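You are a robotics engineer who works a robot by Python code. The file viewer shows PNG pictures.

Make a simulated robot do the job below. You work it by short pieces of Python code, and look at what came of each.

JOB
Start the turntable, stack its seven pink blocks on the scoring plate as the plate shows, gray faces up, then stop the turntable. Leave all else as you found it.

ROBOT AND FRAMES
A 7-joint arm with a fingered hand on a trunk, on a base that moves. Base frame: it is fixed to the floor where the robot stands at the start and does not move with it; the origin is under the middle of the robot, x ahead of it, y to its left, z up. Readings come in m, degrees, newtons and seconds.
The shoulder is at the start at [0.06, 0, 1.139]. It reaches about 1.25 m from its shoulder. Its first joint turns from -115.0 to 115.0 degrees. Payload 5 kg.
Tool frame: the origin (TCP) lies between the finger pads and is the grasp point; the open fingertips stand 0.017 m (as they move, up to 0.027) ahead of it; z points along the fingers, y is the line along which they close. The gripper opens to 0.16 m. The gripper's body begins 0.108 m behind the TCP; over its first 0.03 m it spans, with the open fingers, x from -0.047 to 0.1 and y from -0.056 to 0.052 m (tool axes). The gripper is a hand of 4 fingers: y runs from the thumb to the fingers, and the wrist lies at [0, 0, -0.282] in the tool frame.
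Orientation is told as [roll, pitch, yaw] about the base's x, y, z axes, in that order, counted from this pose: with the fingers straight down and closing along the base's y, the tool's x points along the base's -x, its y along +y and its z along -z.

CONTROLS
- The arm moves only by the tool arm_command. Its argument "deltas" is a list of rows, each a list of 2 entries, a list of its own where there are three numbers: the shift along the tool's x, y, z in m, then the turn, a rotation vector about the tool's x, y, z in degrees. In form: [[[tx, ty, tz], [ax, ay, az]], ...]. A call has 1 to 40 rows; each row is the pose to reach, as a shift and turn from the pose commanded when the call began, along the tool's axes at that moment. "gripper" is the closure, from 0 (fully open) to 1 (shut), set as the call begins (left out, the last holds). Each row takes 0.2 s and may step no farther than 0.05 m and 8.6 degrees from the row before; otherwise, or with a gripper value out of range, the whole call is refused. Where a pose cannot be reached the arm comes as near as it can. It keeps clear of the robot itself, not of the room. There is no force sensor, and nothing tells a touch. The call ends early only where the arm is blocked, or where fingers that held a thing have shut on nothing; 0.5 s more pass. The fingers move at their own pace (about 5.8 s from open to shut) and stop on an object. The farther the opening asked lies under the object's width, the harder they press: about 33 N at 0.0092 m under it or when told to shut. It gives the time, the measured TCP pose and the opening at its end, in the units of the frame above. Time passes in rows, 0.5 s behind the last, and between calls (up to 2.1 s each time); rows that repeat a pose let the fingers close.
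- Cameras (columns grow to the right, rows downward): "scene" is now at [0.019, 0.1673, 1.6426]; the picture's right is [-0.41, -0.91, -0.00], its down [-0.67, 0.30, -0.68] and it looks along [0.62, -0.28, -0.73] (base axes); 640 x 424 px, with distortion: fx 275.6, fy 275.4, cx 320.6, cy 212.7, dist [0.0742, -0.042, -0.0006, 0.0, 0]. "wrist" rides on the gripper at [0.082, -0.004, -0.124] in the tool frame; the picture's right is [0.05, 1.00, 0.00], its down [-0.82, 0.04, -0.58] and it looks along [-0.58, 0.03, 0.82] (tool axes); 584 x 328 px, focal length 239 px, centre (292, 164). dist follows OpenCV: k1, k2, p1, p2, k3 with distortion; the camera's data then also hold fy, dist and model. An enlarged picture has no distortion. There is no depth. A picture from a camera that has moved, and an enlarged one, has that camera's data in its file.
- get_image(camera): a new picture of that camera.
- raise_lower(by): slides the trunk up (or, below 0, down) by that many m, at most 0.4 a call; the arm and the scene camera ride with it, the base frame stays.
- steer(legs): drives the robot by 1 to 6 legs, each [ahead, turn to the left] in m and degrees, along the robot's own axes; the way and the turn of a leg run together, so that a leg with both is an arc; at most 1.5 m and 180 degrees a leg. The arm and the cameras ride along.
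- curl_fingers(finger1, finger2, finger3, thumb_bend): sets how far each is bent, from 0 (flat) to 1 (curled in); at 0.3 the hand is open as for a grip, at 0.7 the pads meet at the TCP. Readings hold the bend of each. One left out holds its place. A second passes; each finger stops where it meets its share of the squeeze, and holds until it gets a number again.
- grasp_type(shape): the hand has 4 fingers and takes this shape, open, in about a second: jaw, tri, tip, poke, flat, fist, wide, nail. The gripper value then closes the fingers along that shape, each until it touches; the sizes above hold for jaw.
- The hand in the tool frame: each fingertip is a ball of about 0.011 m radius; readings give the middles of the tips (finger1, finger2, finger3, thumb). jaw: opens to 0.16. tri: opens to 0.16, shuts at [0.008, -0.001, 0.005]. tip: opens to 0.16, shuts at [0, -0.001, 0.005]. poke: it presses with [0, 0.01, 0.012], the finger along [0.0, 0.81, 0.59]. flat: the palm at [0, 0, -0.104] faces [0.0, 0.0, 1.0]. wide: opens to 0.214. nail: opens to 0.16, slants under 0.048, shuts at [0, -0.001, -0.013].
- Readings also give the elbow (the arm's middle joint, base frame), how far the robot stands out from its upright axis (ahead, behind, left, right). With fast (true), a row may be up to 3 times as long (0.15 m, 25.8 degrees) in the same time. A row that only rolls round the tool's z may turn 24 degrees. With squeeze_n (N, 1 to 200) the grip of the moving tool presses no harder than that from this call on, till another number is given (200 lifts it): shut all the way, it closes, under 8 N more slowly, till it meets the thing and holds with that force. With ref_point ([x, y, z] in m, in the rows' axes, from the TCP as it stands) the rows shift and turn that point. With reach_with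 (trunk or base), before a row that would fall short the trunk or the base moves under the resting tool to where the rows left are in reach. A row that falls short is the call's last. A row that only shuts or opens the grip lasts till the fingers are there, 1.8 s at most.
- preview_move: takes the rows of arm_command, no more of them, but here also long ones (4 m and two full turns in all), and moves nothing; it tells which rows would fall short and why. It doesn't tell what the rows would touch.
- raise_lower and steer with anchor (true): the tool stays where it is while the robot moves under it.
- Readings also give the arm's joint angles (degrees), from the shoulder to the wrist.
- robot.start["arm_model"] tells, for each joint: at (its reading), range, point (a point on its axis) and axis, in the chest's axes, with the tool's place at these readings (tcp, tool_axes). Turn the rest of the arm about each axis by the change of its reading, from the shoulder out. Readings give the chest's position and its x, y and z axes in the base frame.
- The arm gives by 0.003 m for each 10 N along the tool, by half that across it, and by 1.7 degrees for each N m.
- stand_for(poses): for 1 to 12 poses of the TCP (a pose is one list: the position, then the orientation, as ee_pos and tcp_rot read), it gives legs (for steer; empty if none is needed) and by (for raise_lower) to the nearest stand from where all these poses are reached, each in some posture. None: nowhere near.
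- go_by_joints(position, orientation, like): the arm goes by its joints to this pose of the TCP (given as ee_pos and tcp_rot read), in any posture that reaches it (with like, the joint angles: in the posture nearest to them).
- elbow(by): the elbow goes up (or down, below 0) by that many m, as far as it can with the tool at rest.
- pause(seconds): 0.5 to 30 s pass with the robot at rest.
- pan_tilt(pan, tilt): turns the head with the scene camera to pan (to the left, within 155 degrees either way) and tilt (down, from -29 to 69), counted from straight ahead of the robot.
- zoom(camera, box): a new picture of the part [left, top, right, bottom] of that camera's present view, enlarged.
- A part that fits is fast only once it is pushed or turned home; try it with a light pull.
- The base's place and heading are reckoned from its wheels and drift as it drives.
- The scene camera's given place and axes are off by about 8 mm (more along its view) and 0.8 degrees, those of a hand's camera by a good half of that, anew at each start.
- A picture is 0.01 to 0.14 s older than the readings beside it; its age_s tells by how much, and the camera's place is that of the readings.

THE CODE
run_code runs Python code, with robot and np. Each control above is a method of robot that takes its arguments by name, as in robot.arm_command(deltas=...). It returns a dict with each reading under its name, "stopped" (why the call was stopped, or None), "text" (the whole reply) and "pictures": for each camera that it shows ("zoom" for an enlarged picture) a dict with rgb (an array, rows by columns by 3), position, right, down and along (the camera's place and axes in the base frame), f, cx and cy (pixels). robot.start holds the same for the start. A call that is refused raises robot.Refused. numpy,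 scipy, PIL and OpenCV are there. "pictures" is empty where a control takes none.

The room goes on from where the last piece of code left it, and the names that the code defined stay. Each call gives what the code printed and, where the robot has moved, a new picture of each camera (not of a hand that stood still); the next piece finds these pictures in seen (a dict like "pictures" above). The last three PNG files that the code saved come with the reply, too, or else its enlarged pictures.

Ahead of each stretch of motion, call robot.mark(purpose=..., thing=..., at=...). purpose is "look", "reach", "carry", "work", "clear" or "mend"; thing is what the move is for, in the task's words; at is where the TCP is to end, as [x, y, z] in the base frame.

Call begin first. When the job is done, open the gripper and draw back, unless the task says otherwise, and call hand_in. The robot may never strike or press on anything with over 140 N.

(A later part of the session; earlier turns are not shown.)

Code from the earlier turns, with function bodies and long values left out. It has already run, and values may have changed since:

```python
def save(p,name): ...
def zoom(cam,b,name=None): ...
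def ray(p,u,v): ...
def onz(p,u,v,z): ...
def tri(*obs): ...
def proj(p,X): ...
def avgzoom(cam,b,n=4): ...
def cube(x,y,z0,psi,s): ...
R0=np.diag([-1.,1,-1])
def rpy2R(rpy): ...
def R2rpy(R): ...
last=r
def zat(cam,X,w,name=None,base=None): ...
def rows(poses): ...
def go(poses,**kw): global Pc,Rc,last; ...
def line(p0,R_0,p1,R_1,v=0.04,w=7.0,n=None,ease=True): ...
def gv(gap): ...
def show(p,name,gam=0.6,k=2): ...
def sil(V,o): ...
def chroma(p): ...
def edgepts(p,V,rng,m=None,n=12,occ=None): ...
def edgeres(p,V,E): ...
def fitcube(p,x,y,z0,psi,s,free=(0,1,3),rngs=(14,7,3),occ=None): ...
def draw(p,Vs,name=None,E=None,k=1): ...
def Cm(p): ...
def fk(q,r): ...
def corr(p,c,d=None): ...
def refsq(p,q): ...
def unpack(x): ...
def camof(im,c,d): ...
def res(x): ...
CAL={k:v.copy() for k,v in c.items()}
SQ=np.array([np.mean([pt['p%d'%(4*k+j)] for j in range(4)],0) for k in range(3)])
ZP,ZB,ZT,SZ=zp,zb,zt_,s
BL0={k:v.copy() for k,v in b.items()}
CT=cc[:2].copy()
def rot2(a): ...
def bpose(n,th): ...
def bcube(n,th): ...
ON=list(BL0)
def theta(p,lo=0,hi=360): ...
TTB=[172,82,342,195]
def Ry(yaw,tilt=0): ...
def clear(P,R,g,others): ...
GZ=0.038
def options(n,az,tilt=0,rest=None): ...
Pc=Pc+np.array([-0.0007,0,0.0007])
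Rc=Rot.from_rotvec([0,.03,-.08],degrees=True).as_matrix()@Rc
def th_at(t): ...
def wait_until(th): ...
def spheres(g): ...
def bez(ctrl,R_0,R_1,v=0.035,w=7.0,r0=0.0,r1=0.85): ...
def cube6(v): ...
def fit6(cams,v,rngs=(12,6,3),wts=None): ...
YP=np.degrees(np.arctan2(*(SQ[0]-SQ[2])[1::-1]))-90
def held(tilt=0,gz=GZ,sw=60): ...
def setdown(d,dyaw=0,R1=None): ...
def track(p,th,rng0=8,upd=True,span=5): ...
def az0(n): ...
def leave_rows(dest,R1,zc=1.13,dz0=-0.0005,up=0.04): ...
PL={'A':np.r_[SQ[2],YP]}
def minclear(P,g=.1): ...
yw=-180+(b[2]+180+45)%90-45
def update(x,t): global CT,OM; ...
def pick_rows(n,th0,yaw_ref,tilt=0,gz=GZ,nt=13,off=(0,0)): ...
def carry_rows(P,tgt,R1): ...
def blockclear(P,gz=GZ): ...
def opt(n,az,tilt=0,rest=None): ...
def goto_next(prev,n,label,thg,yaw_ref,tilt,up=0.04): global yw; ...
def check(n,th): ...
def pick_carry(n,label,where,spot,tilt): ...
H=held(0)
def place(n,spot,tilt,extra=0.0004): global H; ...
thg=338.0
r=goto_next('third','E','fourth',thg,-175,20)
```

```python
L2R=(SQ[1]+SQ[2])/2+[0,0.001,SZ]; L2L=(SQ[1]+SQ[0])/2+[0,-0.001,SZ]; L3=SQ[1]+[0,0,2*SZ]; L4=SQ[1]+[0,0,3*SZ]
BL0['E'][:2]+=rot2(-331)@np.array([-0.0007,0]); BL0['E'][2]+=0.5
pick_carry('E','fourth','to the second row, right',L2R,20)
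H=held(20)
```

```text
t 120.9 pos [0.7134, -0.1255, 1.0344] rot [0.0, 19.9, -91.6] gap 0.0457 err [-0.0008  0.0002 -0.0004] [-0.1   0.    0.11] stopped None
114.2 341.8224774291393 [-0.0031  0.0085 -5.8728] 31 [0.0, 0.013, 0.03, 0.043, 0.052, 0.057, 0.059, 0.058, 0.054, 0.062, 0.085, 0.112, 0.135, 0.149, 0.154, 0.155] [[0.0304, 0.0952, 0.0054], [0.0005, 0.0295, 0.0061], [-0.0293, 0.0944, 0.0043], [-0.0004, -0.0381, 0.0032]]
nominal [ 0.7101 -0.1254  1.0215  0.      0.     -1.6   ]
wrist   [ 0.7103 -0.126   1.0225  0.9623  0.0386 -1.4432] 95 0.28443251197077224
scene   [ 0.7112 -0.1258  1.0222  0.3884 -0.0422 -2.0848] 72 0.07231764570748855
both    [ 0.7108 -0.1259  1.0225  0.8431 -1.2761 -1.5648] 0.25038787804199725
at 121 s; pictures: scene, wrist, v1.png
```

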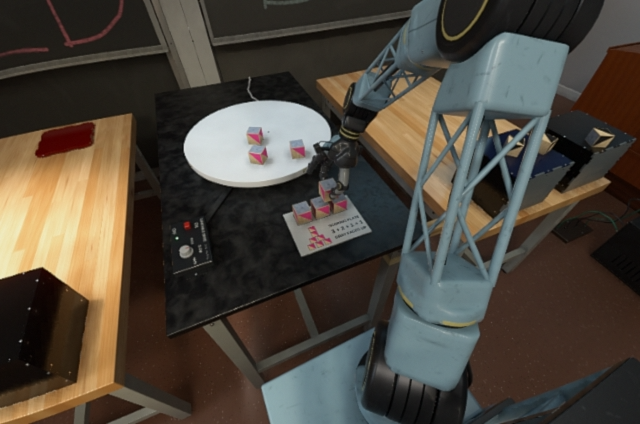

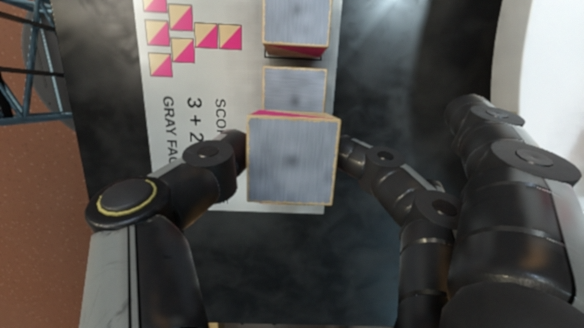

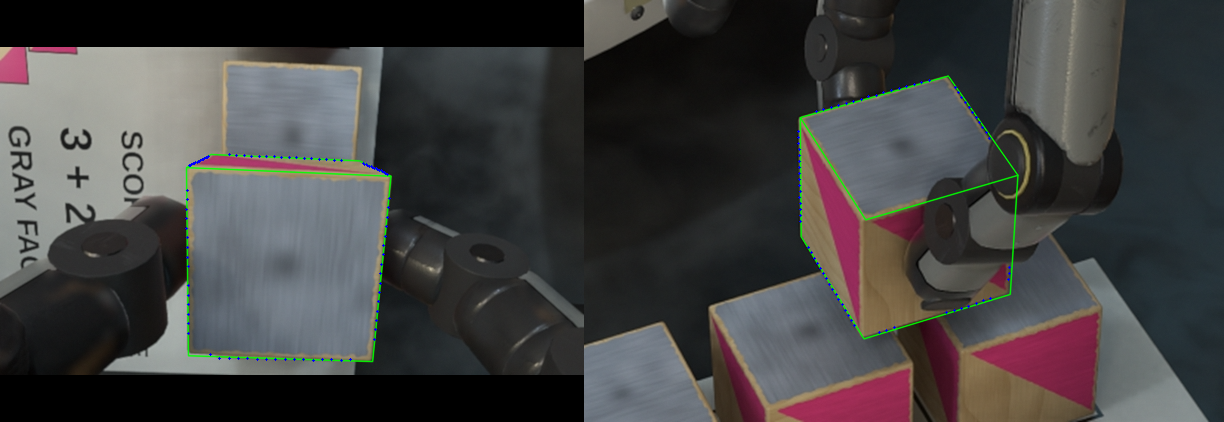

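```python
place('E',L2R,20)
```

```text
[ 0.7109 -0.1259  1.0223  0.5893 -0.0139 -1.8603] [ 0.0003  0.0002 -0.0208]
t 124.6 pos [0.7128, -0.1254, 1.0134] rot [-0.1, 19.9, -91.7] gap 0.0457 err [-0.0017  0.0001 -0.0005] [-0.1   0.1  -0.11] stopped None
[[0.0304, 0.0952, 0.0054], [0.0005, 0.0295, 0.0061], [-0.0293, 0.0944, 0.0043], [-0.0004, -0.0381, 0.0032]]
nominal [ 0.7095 -0.1253  1.0005  0.      0.     -1.6658]
wrist   [ 0.7097 -0.1275  1.0021  0.2659 -0.4415 -1.7414] 94 0.23646309913426977
scene   [ 0.7123 -0.1272  1.0022  0.0598 -0.0715 -1.8896] 63 0.07891623121303049
both    [ 0.7112 -0.1271  1.0031 -0.3839 -4.363  -1.3525] 0.6143317593602995
aim [ 0.7112 -0.1257  1.0019]
at 125 s; pictures: scene, wrist, v1.png
```

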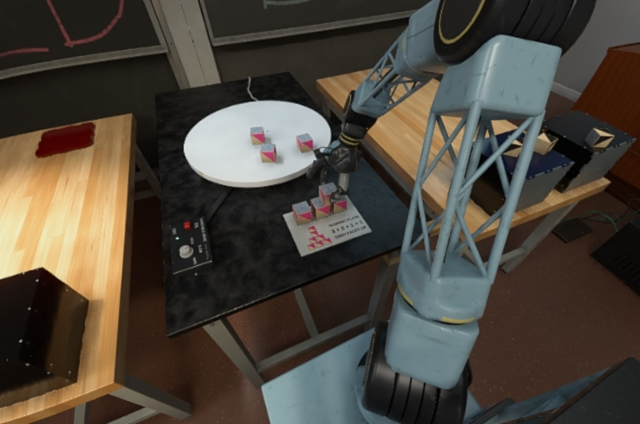

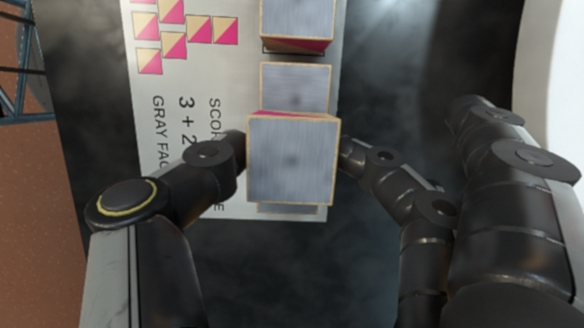

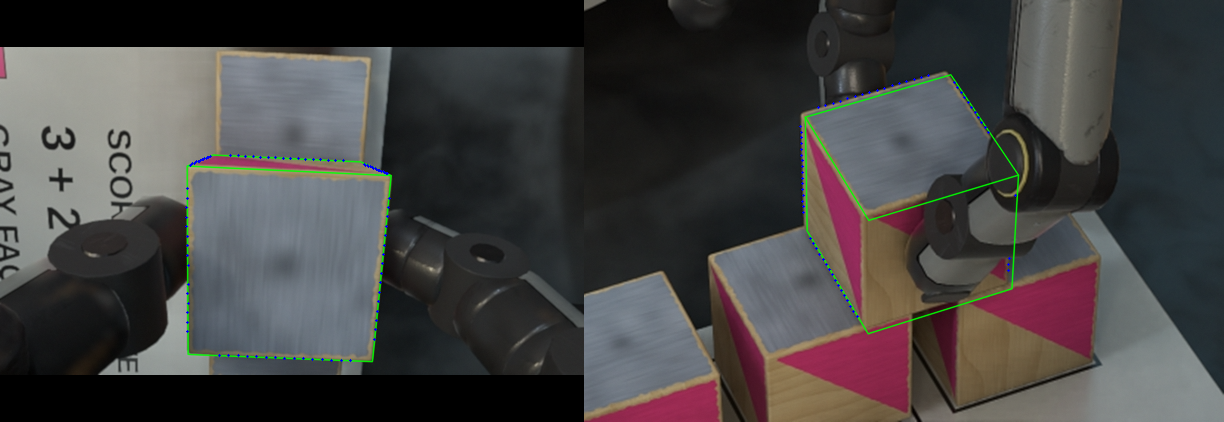

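```python
thg=414.0
r=goto_next('fourth','D','fifth',thg,-170,20); print(r['joint angles'])
check('D',thg-8)
```

```text
18 -169.41673310852923 0.03107554019522511 [0.013, 0.013, 0.022, 0.031, 0.048, 0.069, 0.087, 0.094, 0.101, 0.12]
t 130.1 pos [0.715, -0.1259, 1.0525] rot [0.1, 19.8, -91.7] gap 0.1 err [ 0.0005 -0.0004 -0.0014] [-0.2  -0.09 -0.18] stopped None
t 133.2 pos [1.0207, -0.1194, 1.1093] rot [-0.5, 19.9, -169.9] gap 0.1001 err [ 0.0001  0.0001 -0.0007] [ 0.44  0.18 -0.31] stopped None
[13.5, 38.5, 5.1, 73.1, 5.0, 49.9, 67.5]
(array([404.2734,   0.0002,  -0.0002]), 0.23752129163025815, 111) 404.49453367495204 133.2
D wrist [-0.0017 -0.0001  0.7866] 72 0.47
CT [ 1.1731 -0.019 ] OM 3.2984906260390003
at 133 s; pictures: scene, wrist, v1.png
```

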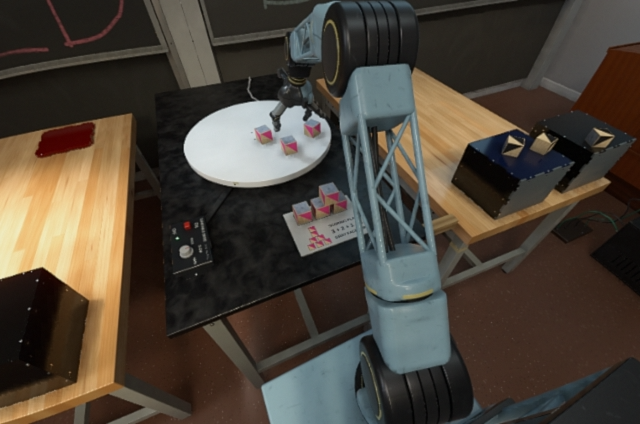

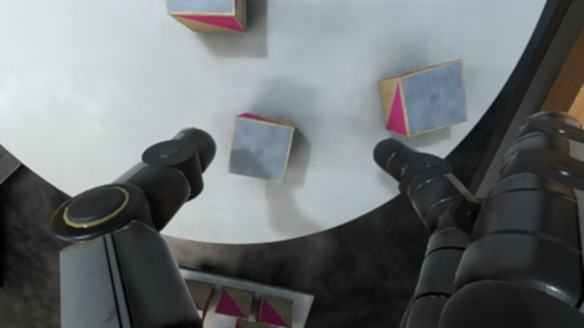

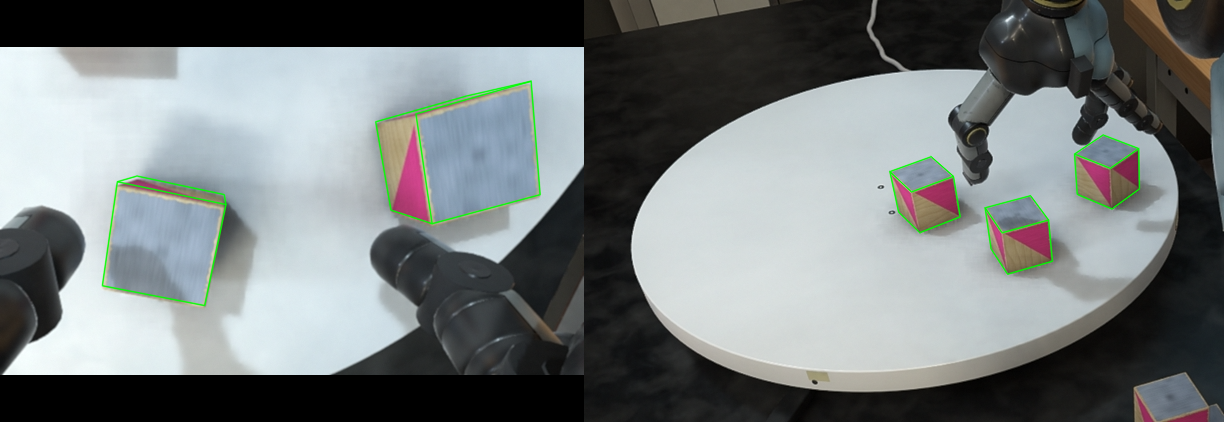

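```python
BL0['D'][:2]+=rot2(-404)@np.array([-0.001,0]); BL0['D'][2]+=0.6
b=bpose('D',thg); oth=[(*bpose(m,thg)[:2],ZT,bpose(m,thg)[2]) for m in ON if m!='D']; ywb=yw+(b[2]-yw+45)%90-45
off=-0.002*Ry(ywb)[:2,0]
cl={dy:min(clear(np.r_[b[:2]+off,ZT+GZ],Ry(ywb+dy,20),g,oth) for g in (.05,.08)) for dy in (0,-3,-5,-7,-9,-11)}; print(cl)
dy=next(k for k,v in cl.items() if v>=0.012)
r=wait_until(thg-1.3); t0=r['t']; th0=th_at(t0); assert th0<thg+10
spot=L2L; tgt=spot+[0.003,-0.002,GZ+0.02]
robot.mark(purpose='carry',thing='fifth pink block to the second row, left',at=(spot+[0,0,GZ]).tolist())
BL0['D'][2]+=dy
P,e=pick_rows('D',th0,yw,20,off=off); P=carry_rows(P,tgt+[0,0.004,0],Ry(-90+YP+dy*0.7,20))
r=go(P,gripper=1,squeeze_n=14); print(dy,t0,th0,e,len(P),blockclear(P[15:]),r['fingertips'],[p-tgt for p,R in P[-5:]]); ON.remove('D')
pb=zoom('scene',TTB); H=held(20); x=track(pb,th_at(r['t'])); print(x,th_at(r['t']))
```

```text
{0: np.float64(0.004144714727516818), -3: np.float64(0.007744687757542626), -5: np.float64(0.010799874116376264), -7: np.float64(0.014167067293679985), -9: np.float64(0.01773710250590065), -11: np.float64(0.021441451321615516)}
t 142.7 pos [0.7159, -0.0592, 1.0346] rot [-0.2, 20.0, -96.7] gap 0.0458 err [-0.0003  0.0005 -0.0002] [ 0.02  0.19 -0.02] stopped None
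-7 136.1 413.83900616700316 [0.0005 0.0043 5.0107] 30 [0.0, 0.013, 0.03, 0.045, 0.053, 0.058, 0.059, 0.056, 0.063, 0.082, 0.105, 0.125, 0.138, 0.142, 0.143] [[0.03, 0.0938, 0.0046], [0.0, 0.0305, 0.0064], [-0.0303, 0.0938, 0.0042], [0.0003, -0.0395, 0.0038]] [array([ 0.042 , -0.0074,  0.0785]), array([ 0.0183, -0.001 ,  0.0573]), array([0.0053, 0.0026, 0.0336]), array([0.0007, 0.0038, 0.0132]), array([0.   , 0.004, 0.   ])]
nominal [ 0.7124 -0.0588  1.0218  0.      0.     -6.6316]
wrist   [ 0.7125 -0.0564  1.0219  0.3683 -0.3969 -0.095 ] 78 0.25760526036275166
scene   [ 0.7129 -0.0558  1.0234  0.1638 -0.2484 -0.3422] 76 0.02867691225861213
both    [ 0.7135 -0.0562  1.0225  0.1853 -3.4581 -0.102 ] 0.44718540372605675
(array([435.6417,   0.0003,  -0.0001]), 0.24016245033308925, 75) 435.60904429886057
at 143 s; pictures: scene, wrist, v1.png
```

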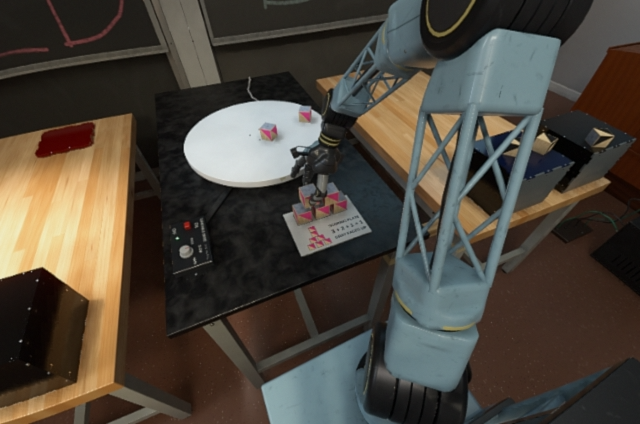

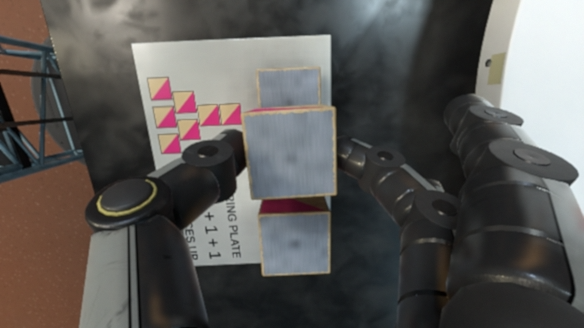

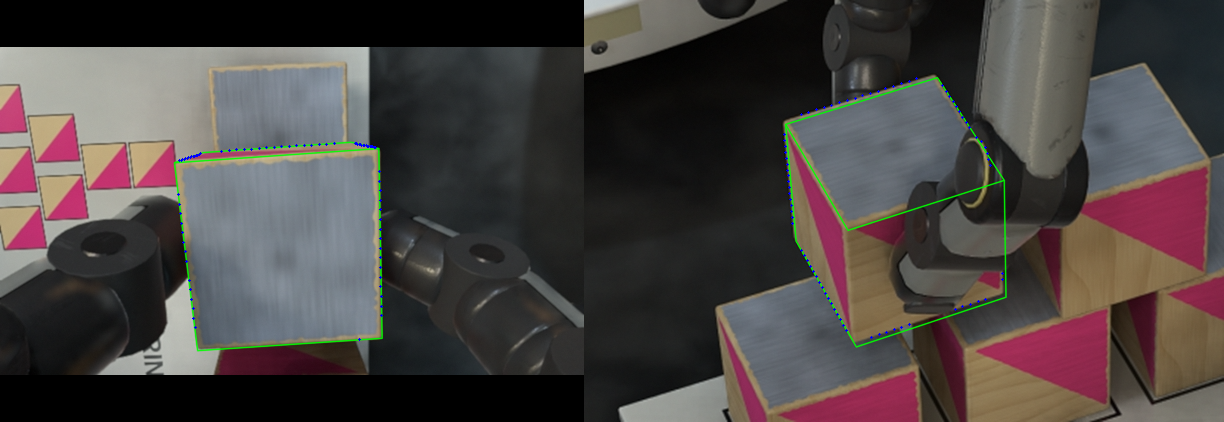

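```python
update(x[0],142.7)
place('D',L2L,20)
opt('C',265,28); opt('F',150,0,'F'); print(th_at(last['t']))
```

```text
CT [ 1.1733 -0.0189] OM 3.298601255672036
[ 0.7128 -0.0561  1.0229  0.2354 -0.3004 -0.2557] [ 0.0004 -0.0057 -0.0214]
t 146.6 pos [0.7159, -0.0651, 1.0139] rot [-0.2, 20.0, -98.1] gap 0.0458 err [-0.0007  0.0003  0.0005] [0.03 0.19 0.03] stopped None
[[0.03, 0.0938, 0.0046], [0.0, 0.0305, 0.0064], [-0.0303, 0.0938, 0.0042], [-0.0001, -0.0377, 0.0042]]
nominal [ 0.7133 -0.0647  1.0011  0.      0.     -8.0316]
wrist   [ 0.7134 -0.0621  1.0031  0.3756  0.2716 -1.4757] 88 0.23864152734732946
scene   [ 0.7143 -0.0617  1.0029 -0.1921 -0.6684 -1.6777] 64 0.10237587582031349
both    [ 0.7141 -0.0619  1.003   0.2292 -1.6571 -1.3793] 0.3500383280107311
aim [ 0.7132 -0.0617  1.0019]
C 265 th 121 [ 1.1689 -0.0696] [(-1.8, 0.113), (-91.8, 0.033), (-181.8, 0.115), (-271.8, 0.102)]
F 150 th 309 [0.9776 0.0941] [(23.1, 1.0), (-66.9, 1.0), (-156.9, 1.0), (-246.9, 1.0)]
448.5062224074707
at 147 s; pictures: scene, wrist, v1.png
```

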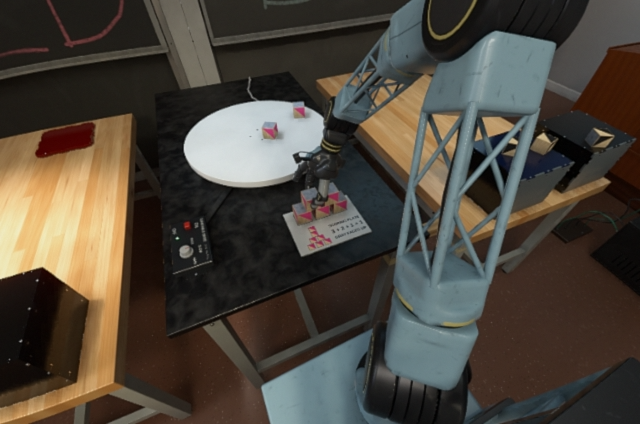

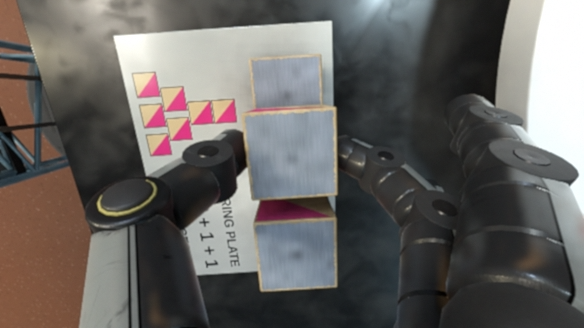

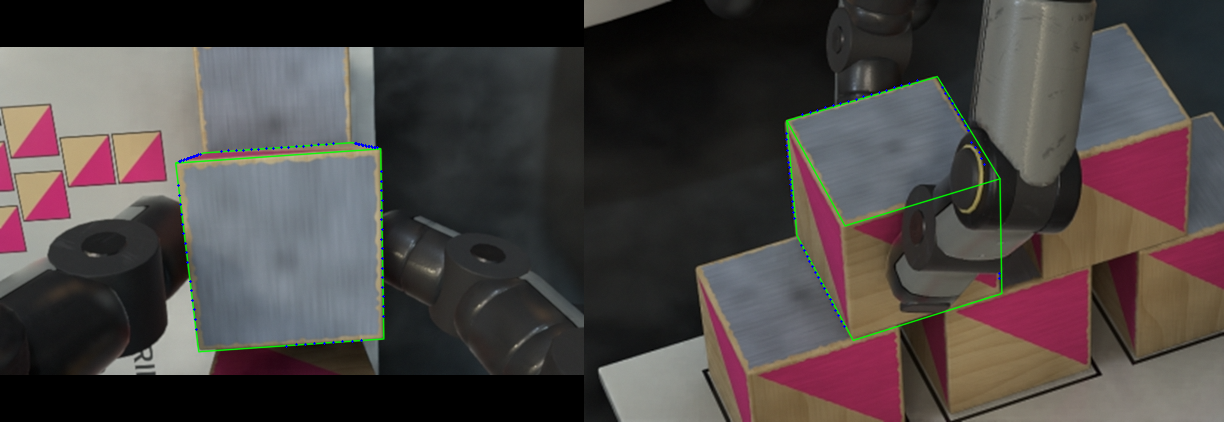

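```python
def goto_next(prev,n,label,thg,yaw_ref,tilt,up=0.04,dz0=0,zh=1.11):
    global yw
    b=bpose(n,thg); yw=yaw_ref+(b[2]-yaw_ref+45)%90-45
    P=leave_rows([b[0],b[1],zh],Ry(yw,tilt),dz0=dz0,up=up); del P[0]
    print(len(P),yw,minclear(P),[round(float(clear(p,R,.085,list(PL.values()))),3) for p,R in P[2:]])
    pv=robot.preview_move(deltas=rows(P+[(np.r_[bpose(n,thg+15)[:2],1.095],Ry(yw+15,tilt))])); assert 'every row' in pv['text'] and minclear(P)>0.012,pv['text']
    robot.mark(purpose='clear',thing=prev+' pink block',at=P[4][0].tolist())
    r=go(P[:5],gripper=gv(0.10))
    robot.mark(purpose='reach',thing=label+' pink block on the turntable',at=[*bpose(n,thg+7)[:2].tolist(),ZT+GZ])
    return go(P[5:])
thg=486.0
r=goto_next('fifth','C','sixth',thg,-178,27,dz0=-0.0008,zh=1.105); print(r['joint angles'])
check('C',thg-8)
```

```text
21 -176.92735875320284 0.023008546082393815 [0.012, 0.012, 0.02, 0.03, 0.046, 0.066, 0.083, 0.091, 0.104, 0.129, 0.161, 0.195, 0.229, 0.266, 0.302, 0.336, 0.366, 0.39, 0.397]
t 152.4 pos [0.7157, -0.0667, 1.053] rot [-0.1, 19.8, -98.0] gap 0.0995 err [-0.0009 -0.0013  0.0004] [-0.18  0.12  0.1 ] stopped None
t 156.1 pos [1.1734, -0.0711, 1.1048] rot [-0.3, 26.9, -177.3] gap 0.0995 err [ 0.0002 -0.0013 -0.0002] [ 0.26  0.11 -0.24] stopped None
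[4.9, 55.7, -0.7, 43.3, 5.3, 54.6, 80.1]
(array([479.8541,  -0.0004,  -0.0003]), 0.2454622251307932, 70) 479.8429343363551 156.1
C wrist [-0.0027 -0.0005  0.2074] 48 0.53
CT [ 1.1732 -0.0191] OM 3.2986915100650616
at 156 s; pictures: scene, wrist, v1.png
```

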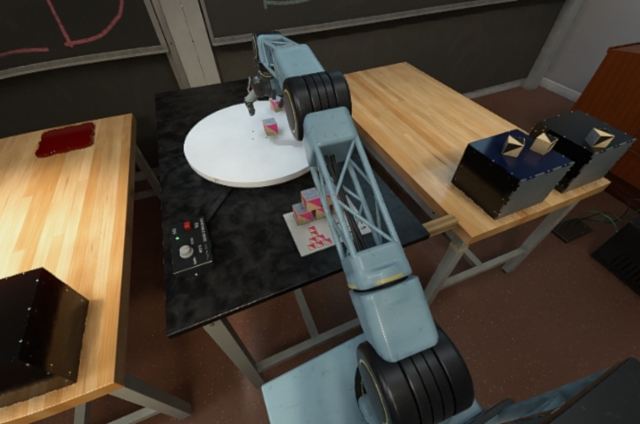

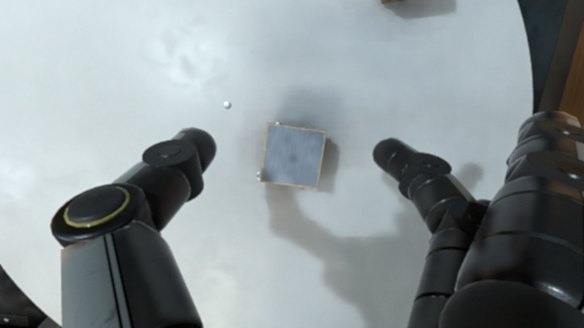

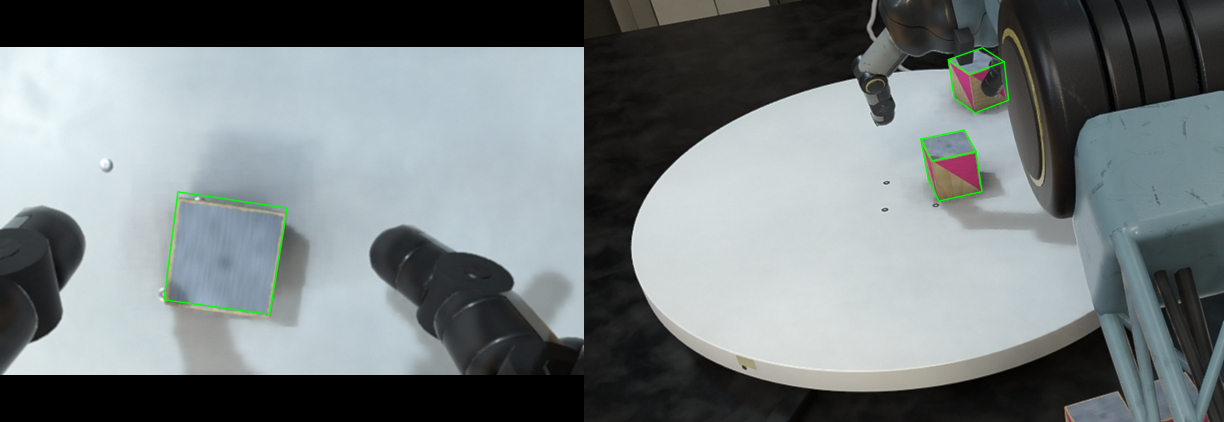

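```python
BL0['C'][:2]+=rot2(-480)@np.array([-0.002,0]); BL0['C'][2]+=0.3
pick_carry('C','sixth','to the third level',L3,27)
H=held(27)
```

```text
t 166.1 pos [0.7126, -0.0927, 1.0836] rot [-0.2, 27.2, -91.8] gap 0.0448 err [-0.0026  0.001  -0.0015] [0.21 0.17 0.  ] stopped None
159.0 489.4203421820291 [-0.0021  0.0006 -5.2707] 33 [0.0, 0.012, 0.027, 0.04, 0.048, 0.054, 0.058, 0.06, 0.061, 0.06, 0.058, 0.057, 0.071, 0.094, 0.117, 0.135, 0.146, 0.148] [[0.0297, 0.0935, 0.0055], [0.0006, 0.0297, 0.0066], [-0.0299, 0.0956, 0.0047], [0.0001, -0.0382, 0.0039]]
nominal [ 0.7093 -0.0926  1.0708  0.      0.     -1.7092]
wrist   [ 0.7113 -0.0917  1.0714  0.1631 -0.4655 -1.0943] 60 0.1918279010876127
scene   [ 0.7119 -0.0912  1.0715  0.2721  0.2117 -1.0819] 75 0.034545644952881815
both    [ 0.7118 -0.0914  1.0715  0.8133 -1.5578 -0.6839] 0.2844939858542368
at 166 s; pictures: scene, wrist, v1.png
```

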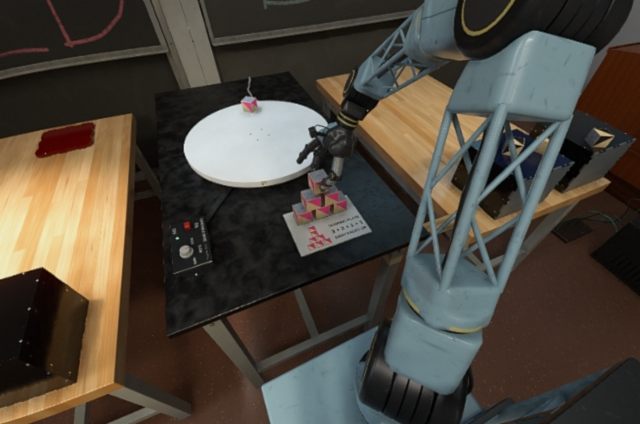

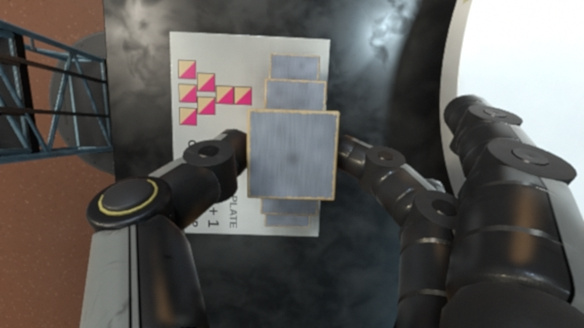

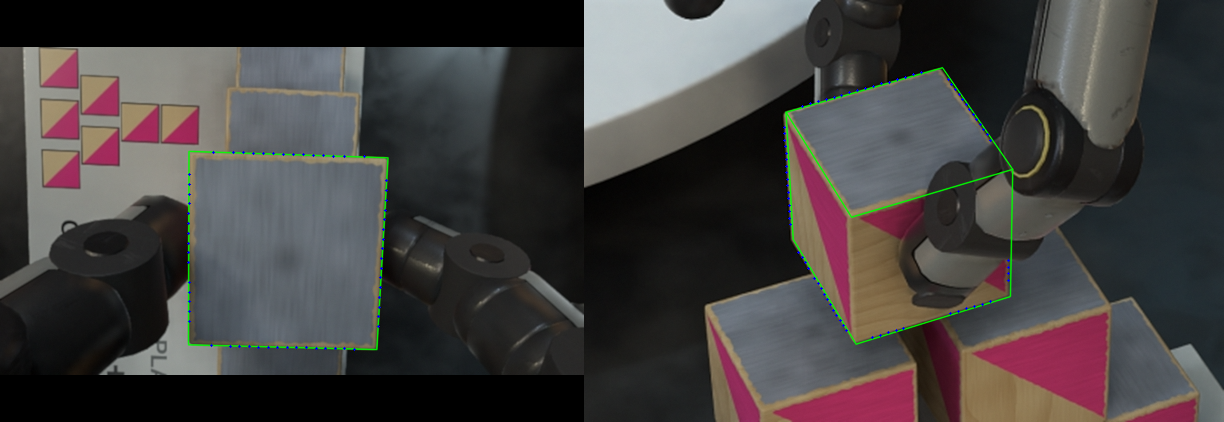

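```python
H=held(27)
place('C',L3+[0.0003,-0.0005,0],27,extra=0.0006)
```

```text
nominal [ 0.7093 -0.0926  1.0708  0.      0.     -1.7092]
wrist   [ 0.7114 -0.0917  1.0717  0.379  -0.5553 -1.0851] 60 0.23466245302017114
scene   [ 0.7119 -0.0913  1.0716  0.2085  0.3399 -1.1357] 74 0.021809735099610095
both    [ 0.7117 -0.0915  1.0716  0.6885 -1.3413 -0.7789] 0.2608616755847224
[ 0.7117 -0.0915  1.0717  0.2681  0.0266 -1.118 ] [ 0.0008 -0.0028 -0.0201]
t 170.5 pos [0.7142, -0.0948, 1.065] rot [-0.2, 27.0, -92.4] gap 0.0448 err [-0.0018  0.0017 -0.    ] [ 0.01  0.18 -0.01] stopped None
[[0.0297, 0.0935, 0.0055], [0.0006, 0.0297, 0.0066], [-0.0299, 0.0956, 0.0047], [0.0001, -0.0382, 0.0039]]
nominal [ 0.7109 -0.0947  1.0522  0.      0.     -2.3092]
wrist   [ 0.7118 -0.0953  1.0538  0.2508 -0.2069 -1.6062] 61 0.20223060023257577
scene   [ 0.7136 -0.0953  1.0531  0.1783  0.1635 -1.5956] 64 0.01615379975970116
both    [ 0.7126 -0.0951  1.0539  0.5434 -2.3828 -1.2151] 0.41881561692753866
aim [ 0.7125 -0.0942  1.0522]
at 171 s; pictures: scene, wrist, v1.png
```

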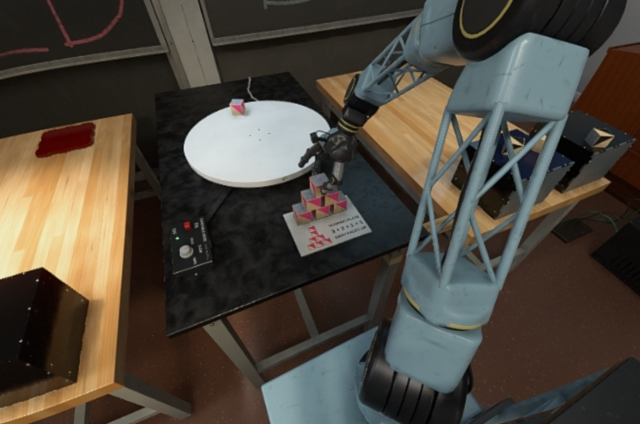

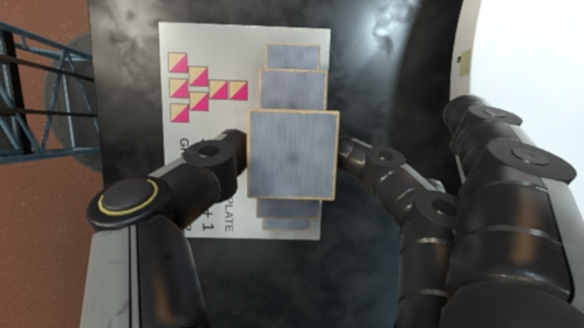

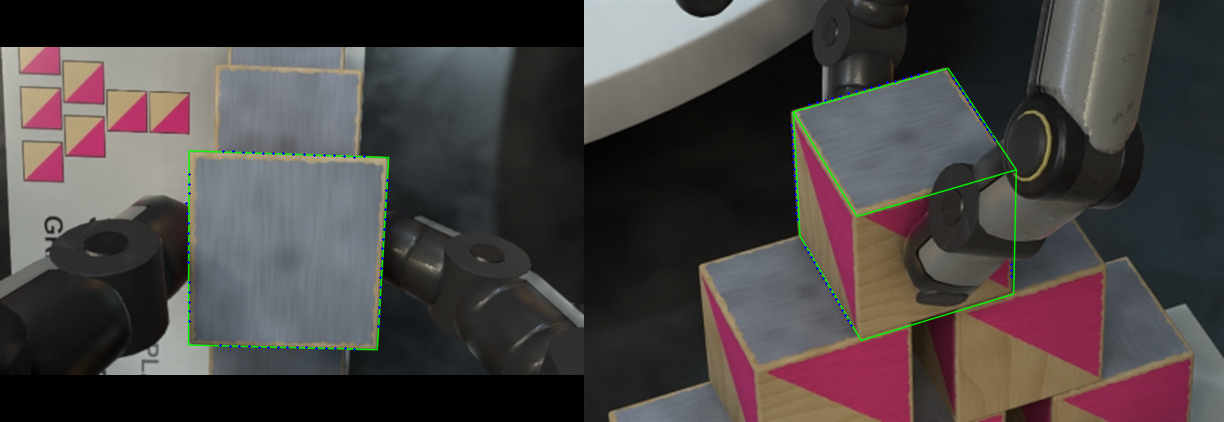

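```python
thg=660.0
r=goto_next('sixth','F','seventh',thg,-80,0,up=0.05,dz0=-0.0008); print(r['joint angles'])
check('F',thg-12)
```

```text
17 -76.1080445376706 0.040974300219710644 [0.013, 0.013, 0.029, 0.04, 0.05, 0.053, 0.057, 0.07, 0.097, 0.125, 0.157, 0.185, 0.211, 0.232, 0.245]
t 175.9 pos [0.7171, -0.0975, 1.1139] rot [0.0, 26.8, -92.4] gap 0.1007 err [ 0.0011 -0.001  -0.0003] [-0.2   0.01 -0.1 ] stopped None
t 178.8 pos [0.9978, 0.1225, 1.1106] rot [0.1, 0.0, -76.2] gap 0.1007 err [-0.0007 -0.0014  0.0006] [ 0.02 -0.1  -0.09] stopped None
[3.1, 49.2, 24.8, 54.7, -18.7, 79.4, 3.6]
(array([648.5033,   0.0008,   0.0006]), 0.012481890064028445, 41) 648.0874038161585 207.1
F wrist [ 0.0006 -0.0006  0.2344] 64 0.21
CT [ 1.174  -0.0194] OM 3.300008798827694
at 207 s; pictures: scene, wrist, v1.png
```

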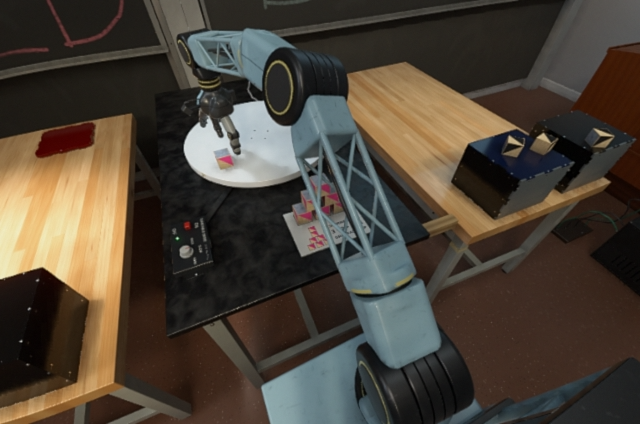

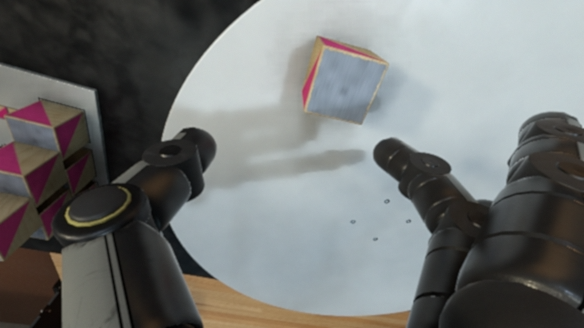

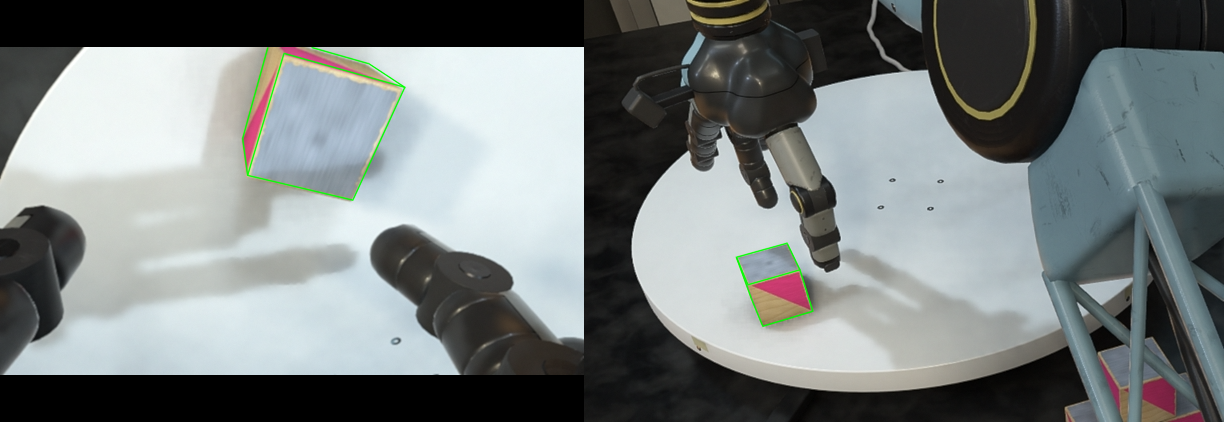

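```python
pick_carry('F','seventh','to the top',L4+[0.0005,-0.001,0.001],0)
H=held(0)
qs=H[4]; print(fitcube(qs,L3[0],L3[1],L3[2],YP,SZ,rngs=(10,5,3))[0])
```

```text
t 216.5 pos [0.7158, -0.0944, 1.1345] rot [-0.1, 0.2, -91.8] gap 0.0444 err [ 0.0001  0.0003 -0.0018] [ 0.2   0.09 -0.09] stopped None
210.1 658.4033337572159 [-0.0008 -0.0007  0.0457] 29 [0.0, 0.013, 0.034, 0.056, 0.073, 0.083, 0.089, 0.093, 0.103, 0.118, 0.135, 0.149, 0.157, 0.156] [[0.0305, 0.0942, 0.0055], [0.0004, 0.0298, 0.0065], [-0.0294, 0.097, 0.0038], [-0.001, -0.0383, 0.0036]]
nominal [ 0.7125 -0.0943  1.1217  0.      0.     -1.8   ]
wrist   [ 0.7137 -0.0938  1.1232  0.7331 -0.1942 -2.2728] 95 0.24660552904783017
scene   [ 0.7135 -0.0941  1.1231  0.4087  0.2325 -2.2218] 68 0.04008762017158657
both    [ 0.7137 -0.094   1.123   0.341  -0.0531 -2.3315] 0.2626012852119166
[ 0.7152 -0.0958  1.0271 -1.413   0.0503]
at 217 s; pictures: scene, wrist, v1.png
```

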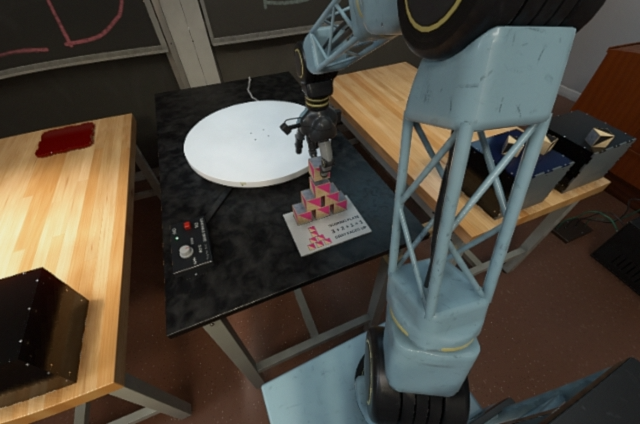

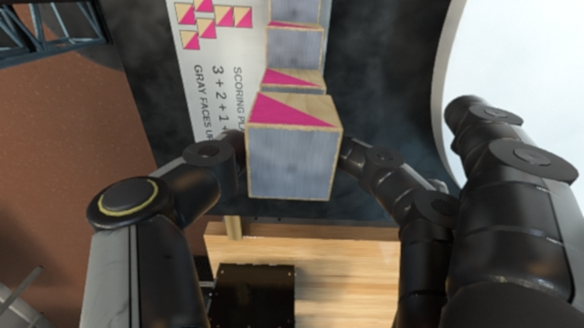

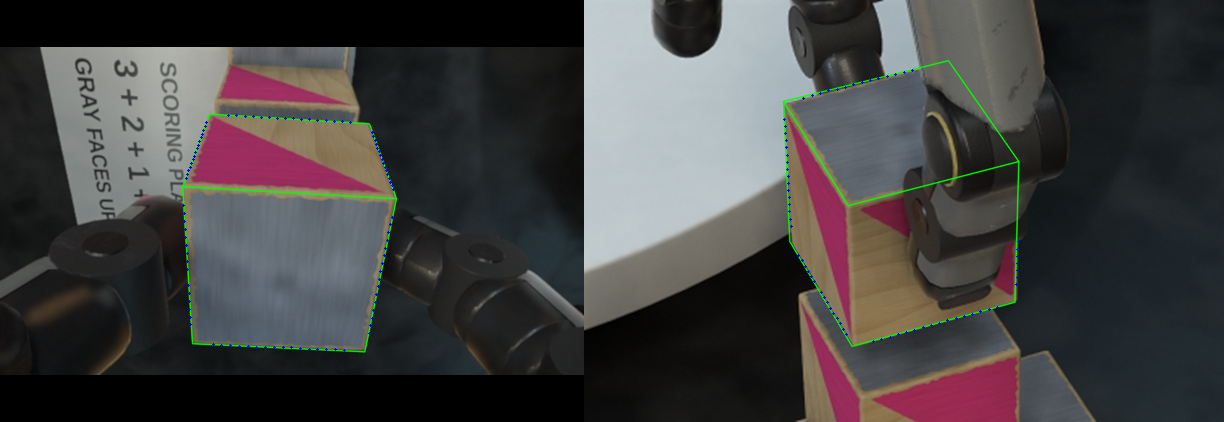

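```python
place('F',L4+[0.0004,-0.001,0],0,extra=0.0006)
```

```text
[ 0.7136 -0.094   1.1231  0.5222  0.0832 -2.2397] [-0.001  -0.0008 -0.0212]
t 220.1 pos [0.7118, -0.0949, 1.1155] rot [-0.1, 0.1, -91.2] gap 0.0447 err [-0.0029  0.0006  0.0004] [ 0.1   0.1  -0.02] stopped None
[[0.0305, 0.0942, 0.0055], [0.0004, 0.0298, 0.0065], [-0.0294, 0.097, 0.0038], [-0.001, -0.0383, 0.0036]]
nominal [ 0.7085 -0.0948  1.1027  0.      0.     -1.2   ]
wrist   [ 0.7104 -0.0943  1.1042 -0.1411 -0.3153 -1.8449] 79 0.24512449048504514
scene   [ 0.7111 -0.0945  1.1046 -0.0499 -0.7153 -1.7285] 37 0.05462452518861127
both    [ 0.7104 -0.0942  1.1045  0.0058 -0.5365 -1.8287] 0.29414657190532223
aim [ 0.7126 -0.0947  1.1025]
at 220 s; pictures: scene, wrist, v1.png
```

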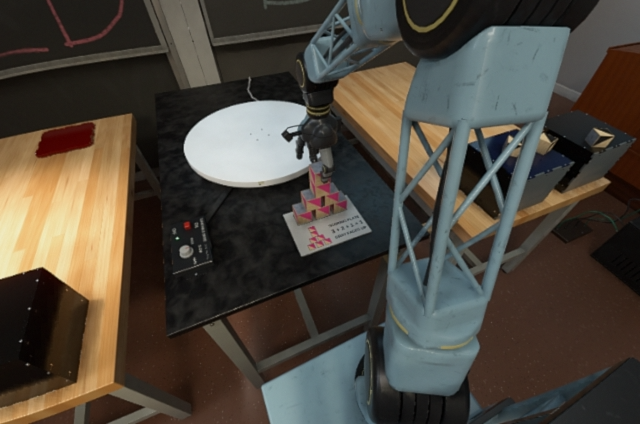

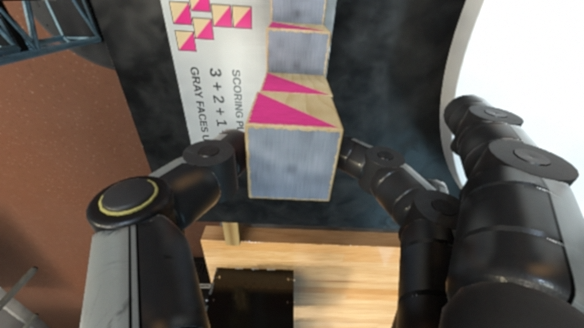

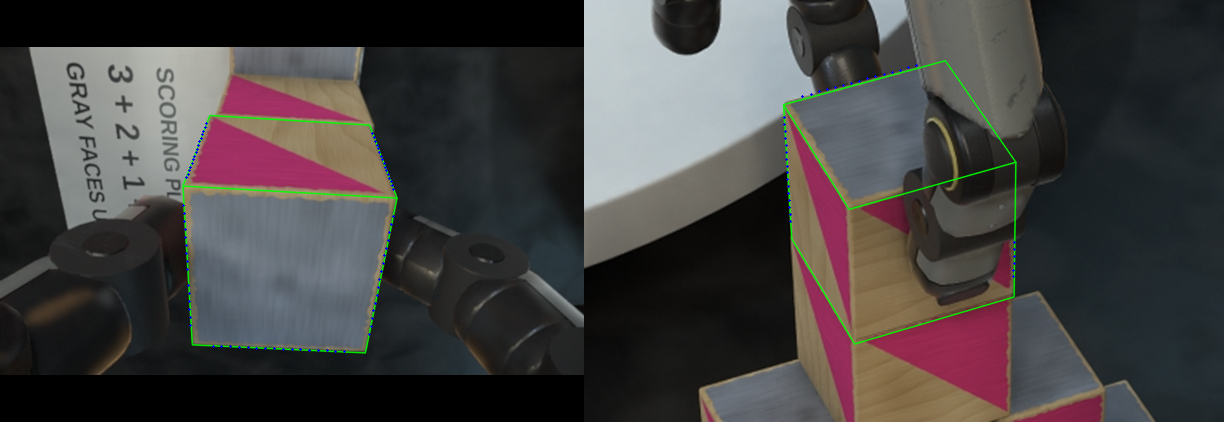

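```python
p=Pc.copy()
robot.mark(purpose='clear',thing='seventh pink block',at=(p+[0,0,.055]).tolist())
r=go([(p+[0,0,z],Rc) for z in (0,0.001,0.006,0.024,0.055)],gripper=gv(0.10))
a=Pc.copy(); dest=np.array([0.8225,0.344,0.964])
P=bez([a,[a[0],a[1]+.03,1.23],[0.80,0.30,1.2],[dest[0],dest[1],1.13],dest],Rc,R0,v=0.04,w=8,r0=0.1,r1=0.75)
print(len(P),[round(float(clear(p,R,.07,list(PL.values()))),3) for p,R in P[:8]])
def ttclear(P,g=.06):
    o=[]
    for p,R in P:
        S_=spheres(g); W=p+S_[:,:3]@R.T; rr=np.linalg.norm(W[:,:2]-CT,axis=1); o.append((np.hypot(np.maximum(rr-.305,0),np.maximum(W[:,2]-ZT,0))-S_[:,3]).min())
    return min(o)
print(ttclear(P),[p-dest for p,R in P[-4:]]); assert ttclear(P)>0.03
robot.mark(purpose='reach',thing='turntable switch',at=dest.tolist())
r=go(P,gripper=gv(0.045),squeeze_n=200); print(r['fingertips'])
zoom('wrist',[215,95,395,196],'w5_sw'); zoom('scene',[150,205,210,245],'s5_sw');
```

```text
t 223.4 pos [0.7135, -0.0951, 1.1699] rot [-0.1, 0.2, -91.2] gap 0.101 err [-0.0012  0.0004 -0.0002] [ 0.2   0.1  -0.02] stopped None
21 [0.038, 0.044, 0.05, 0.059, 0.073, 0.092, 0.113, 0.138]
0.1339909761348726 [array([-0.0009, -0.0021,  0.0484]), array([-0.0003, -0.0006,  0.0276]), array([-0.    , -0.0001,  0.0112]), array([0., 0., 0.])]
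t 228.1 pos [0.8243, 0.344, 0.9641] rot [0.1, 0.0, 0.1] gap 0.0446 err [0.0018 0.     0.0001] [0.1 0.  0.1] stopped None
[[0.0302, 0.1249, -0.0147], [0.0007, 0.0332, 0.0057], [-0.03, 0.1257, -0.0147], [-0.0002, -0.0361, 0.0038]]
at 228 s; pictures: scene, wrist, w5_sw.png, s5_sw.png
```

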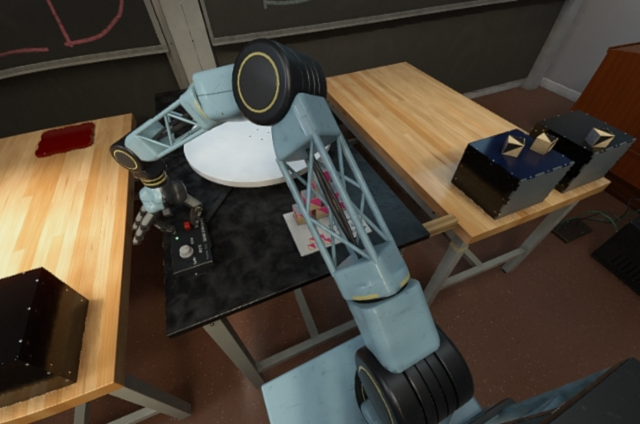

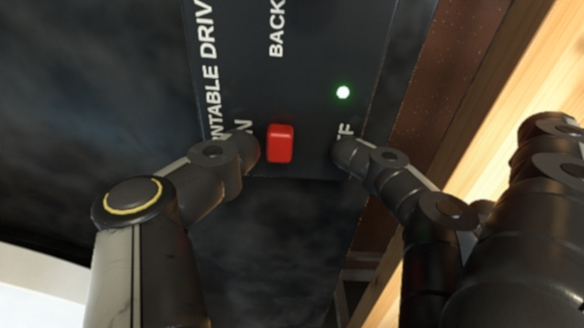

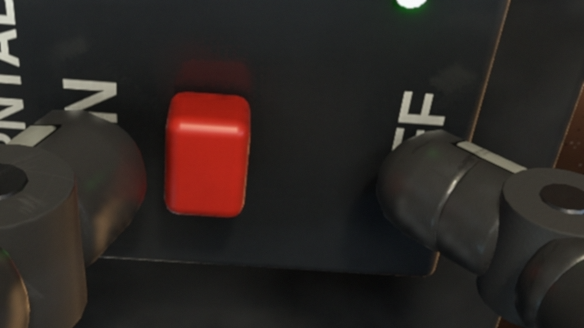

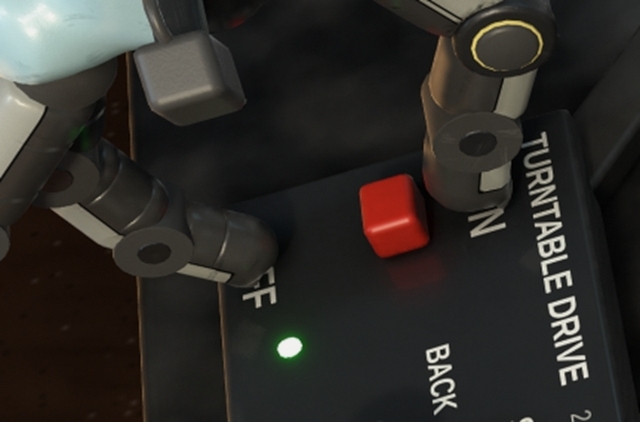

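```python
p=zoom('scene',[250,155,390,248]); draw(corr(p,CAL['s']),[cube(*v,SZ) for v in PL.values()],'v1',k=2);
```

```text
at 230 s; pictures: v1.png
```

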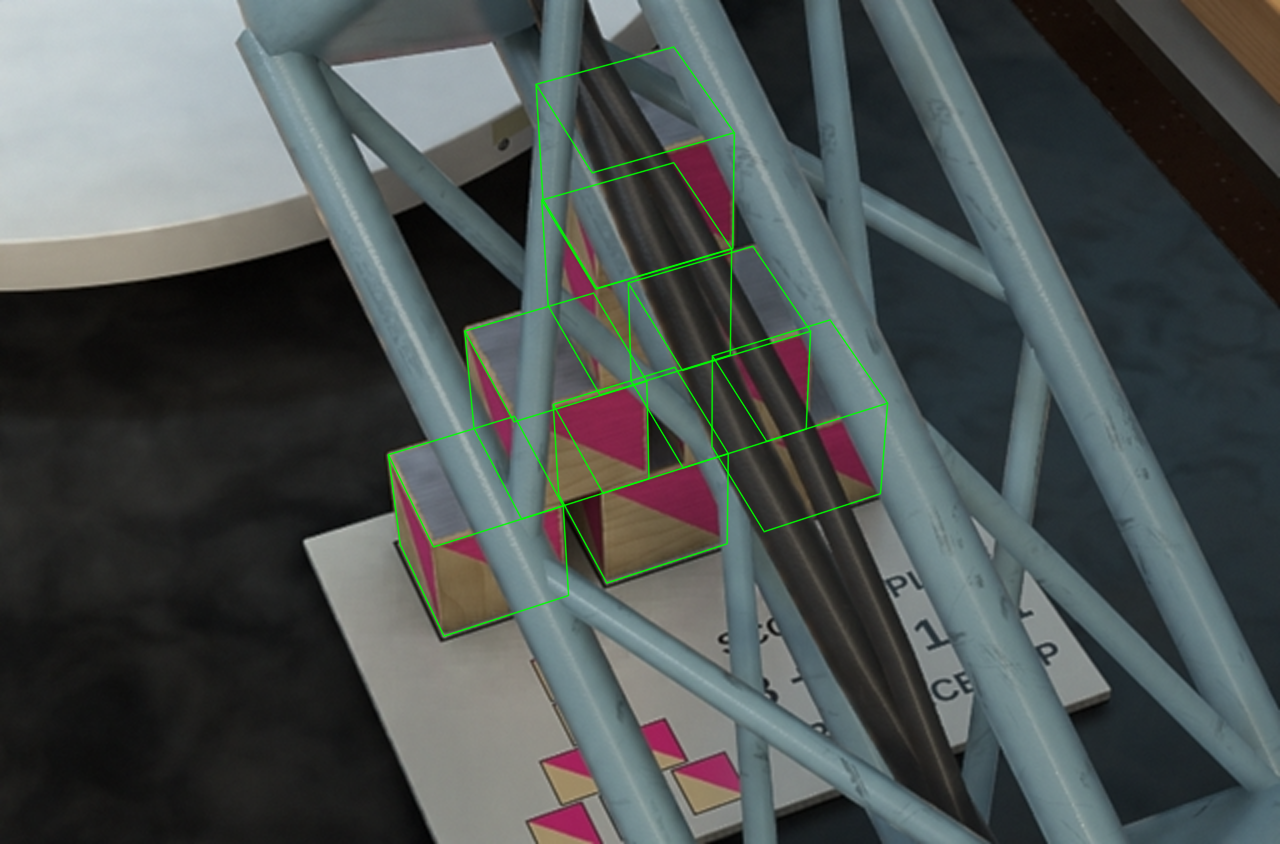

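```python
robot.mark(purpose='work',thing='turntable switch to OFF',at=[0.8225,0.369,0.962])
r=go([(np.array([0.8225,y,0.9618]),R0) for y in (0.348,0.353,0.359,0.364,0.3675,0.369)]); print(r['fingertips'])
zoom('scene',[150,205,210,245],'s6_sw');
```

```text
t 232.1 pos [0.8231, 0.3695, 0.9619] rot [-0.1, 0.1, -0.1] gap 0.0443 err [0.0006 0.0005 0.0001] [-0.1  0.1 -0.1] stopped None
[[0.0302, 0.1249, -0.0147], [0.0007, 0.0332, 0.0057], [-0.03, 0.1257, -0.0147], [0.0005, -0.0348, 0.0035]]
at 232 s; pictures: scene, wrist, s6_sw.png
```

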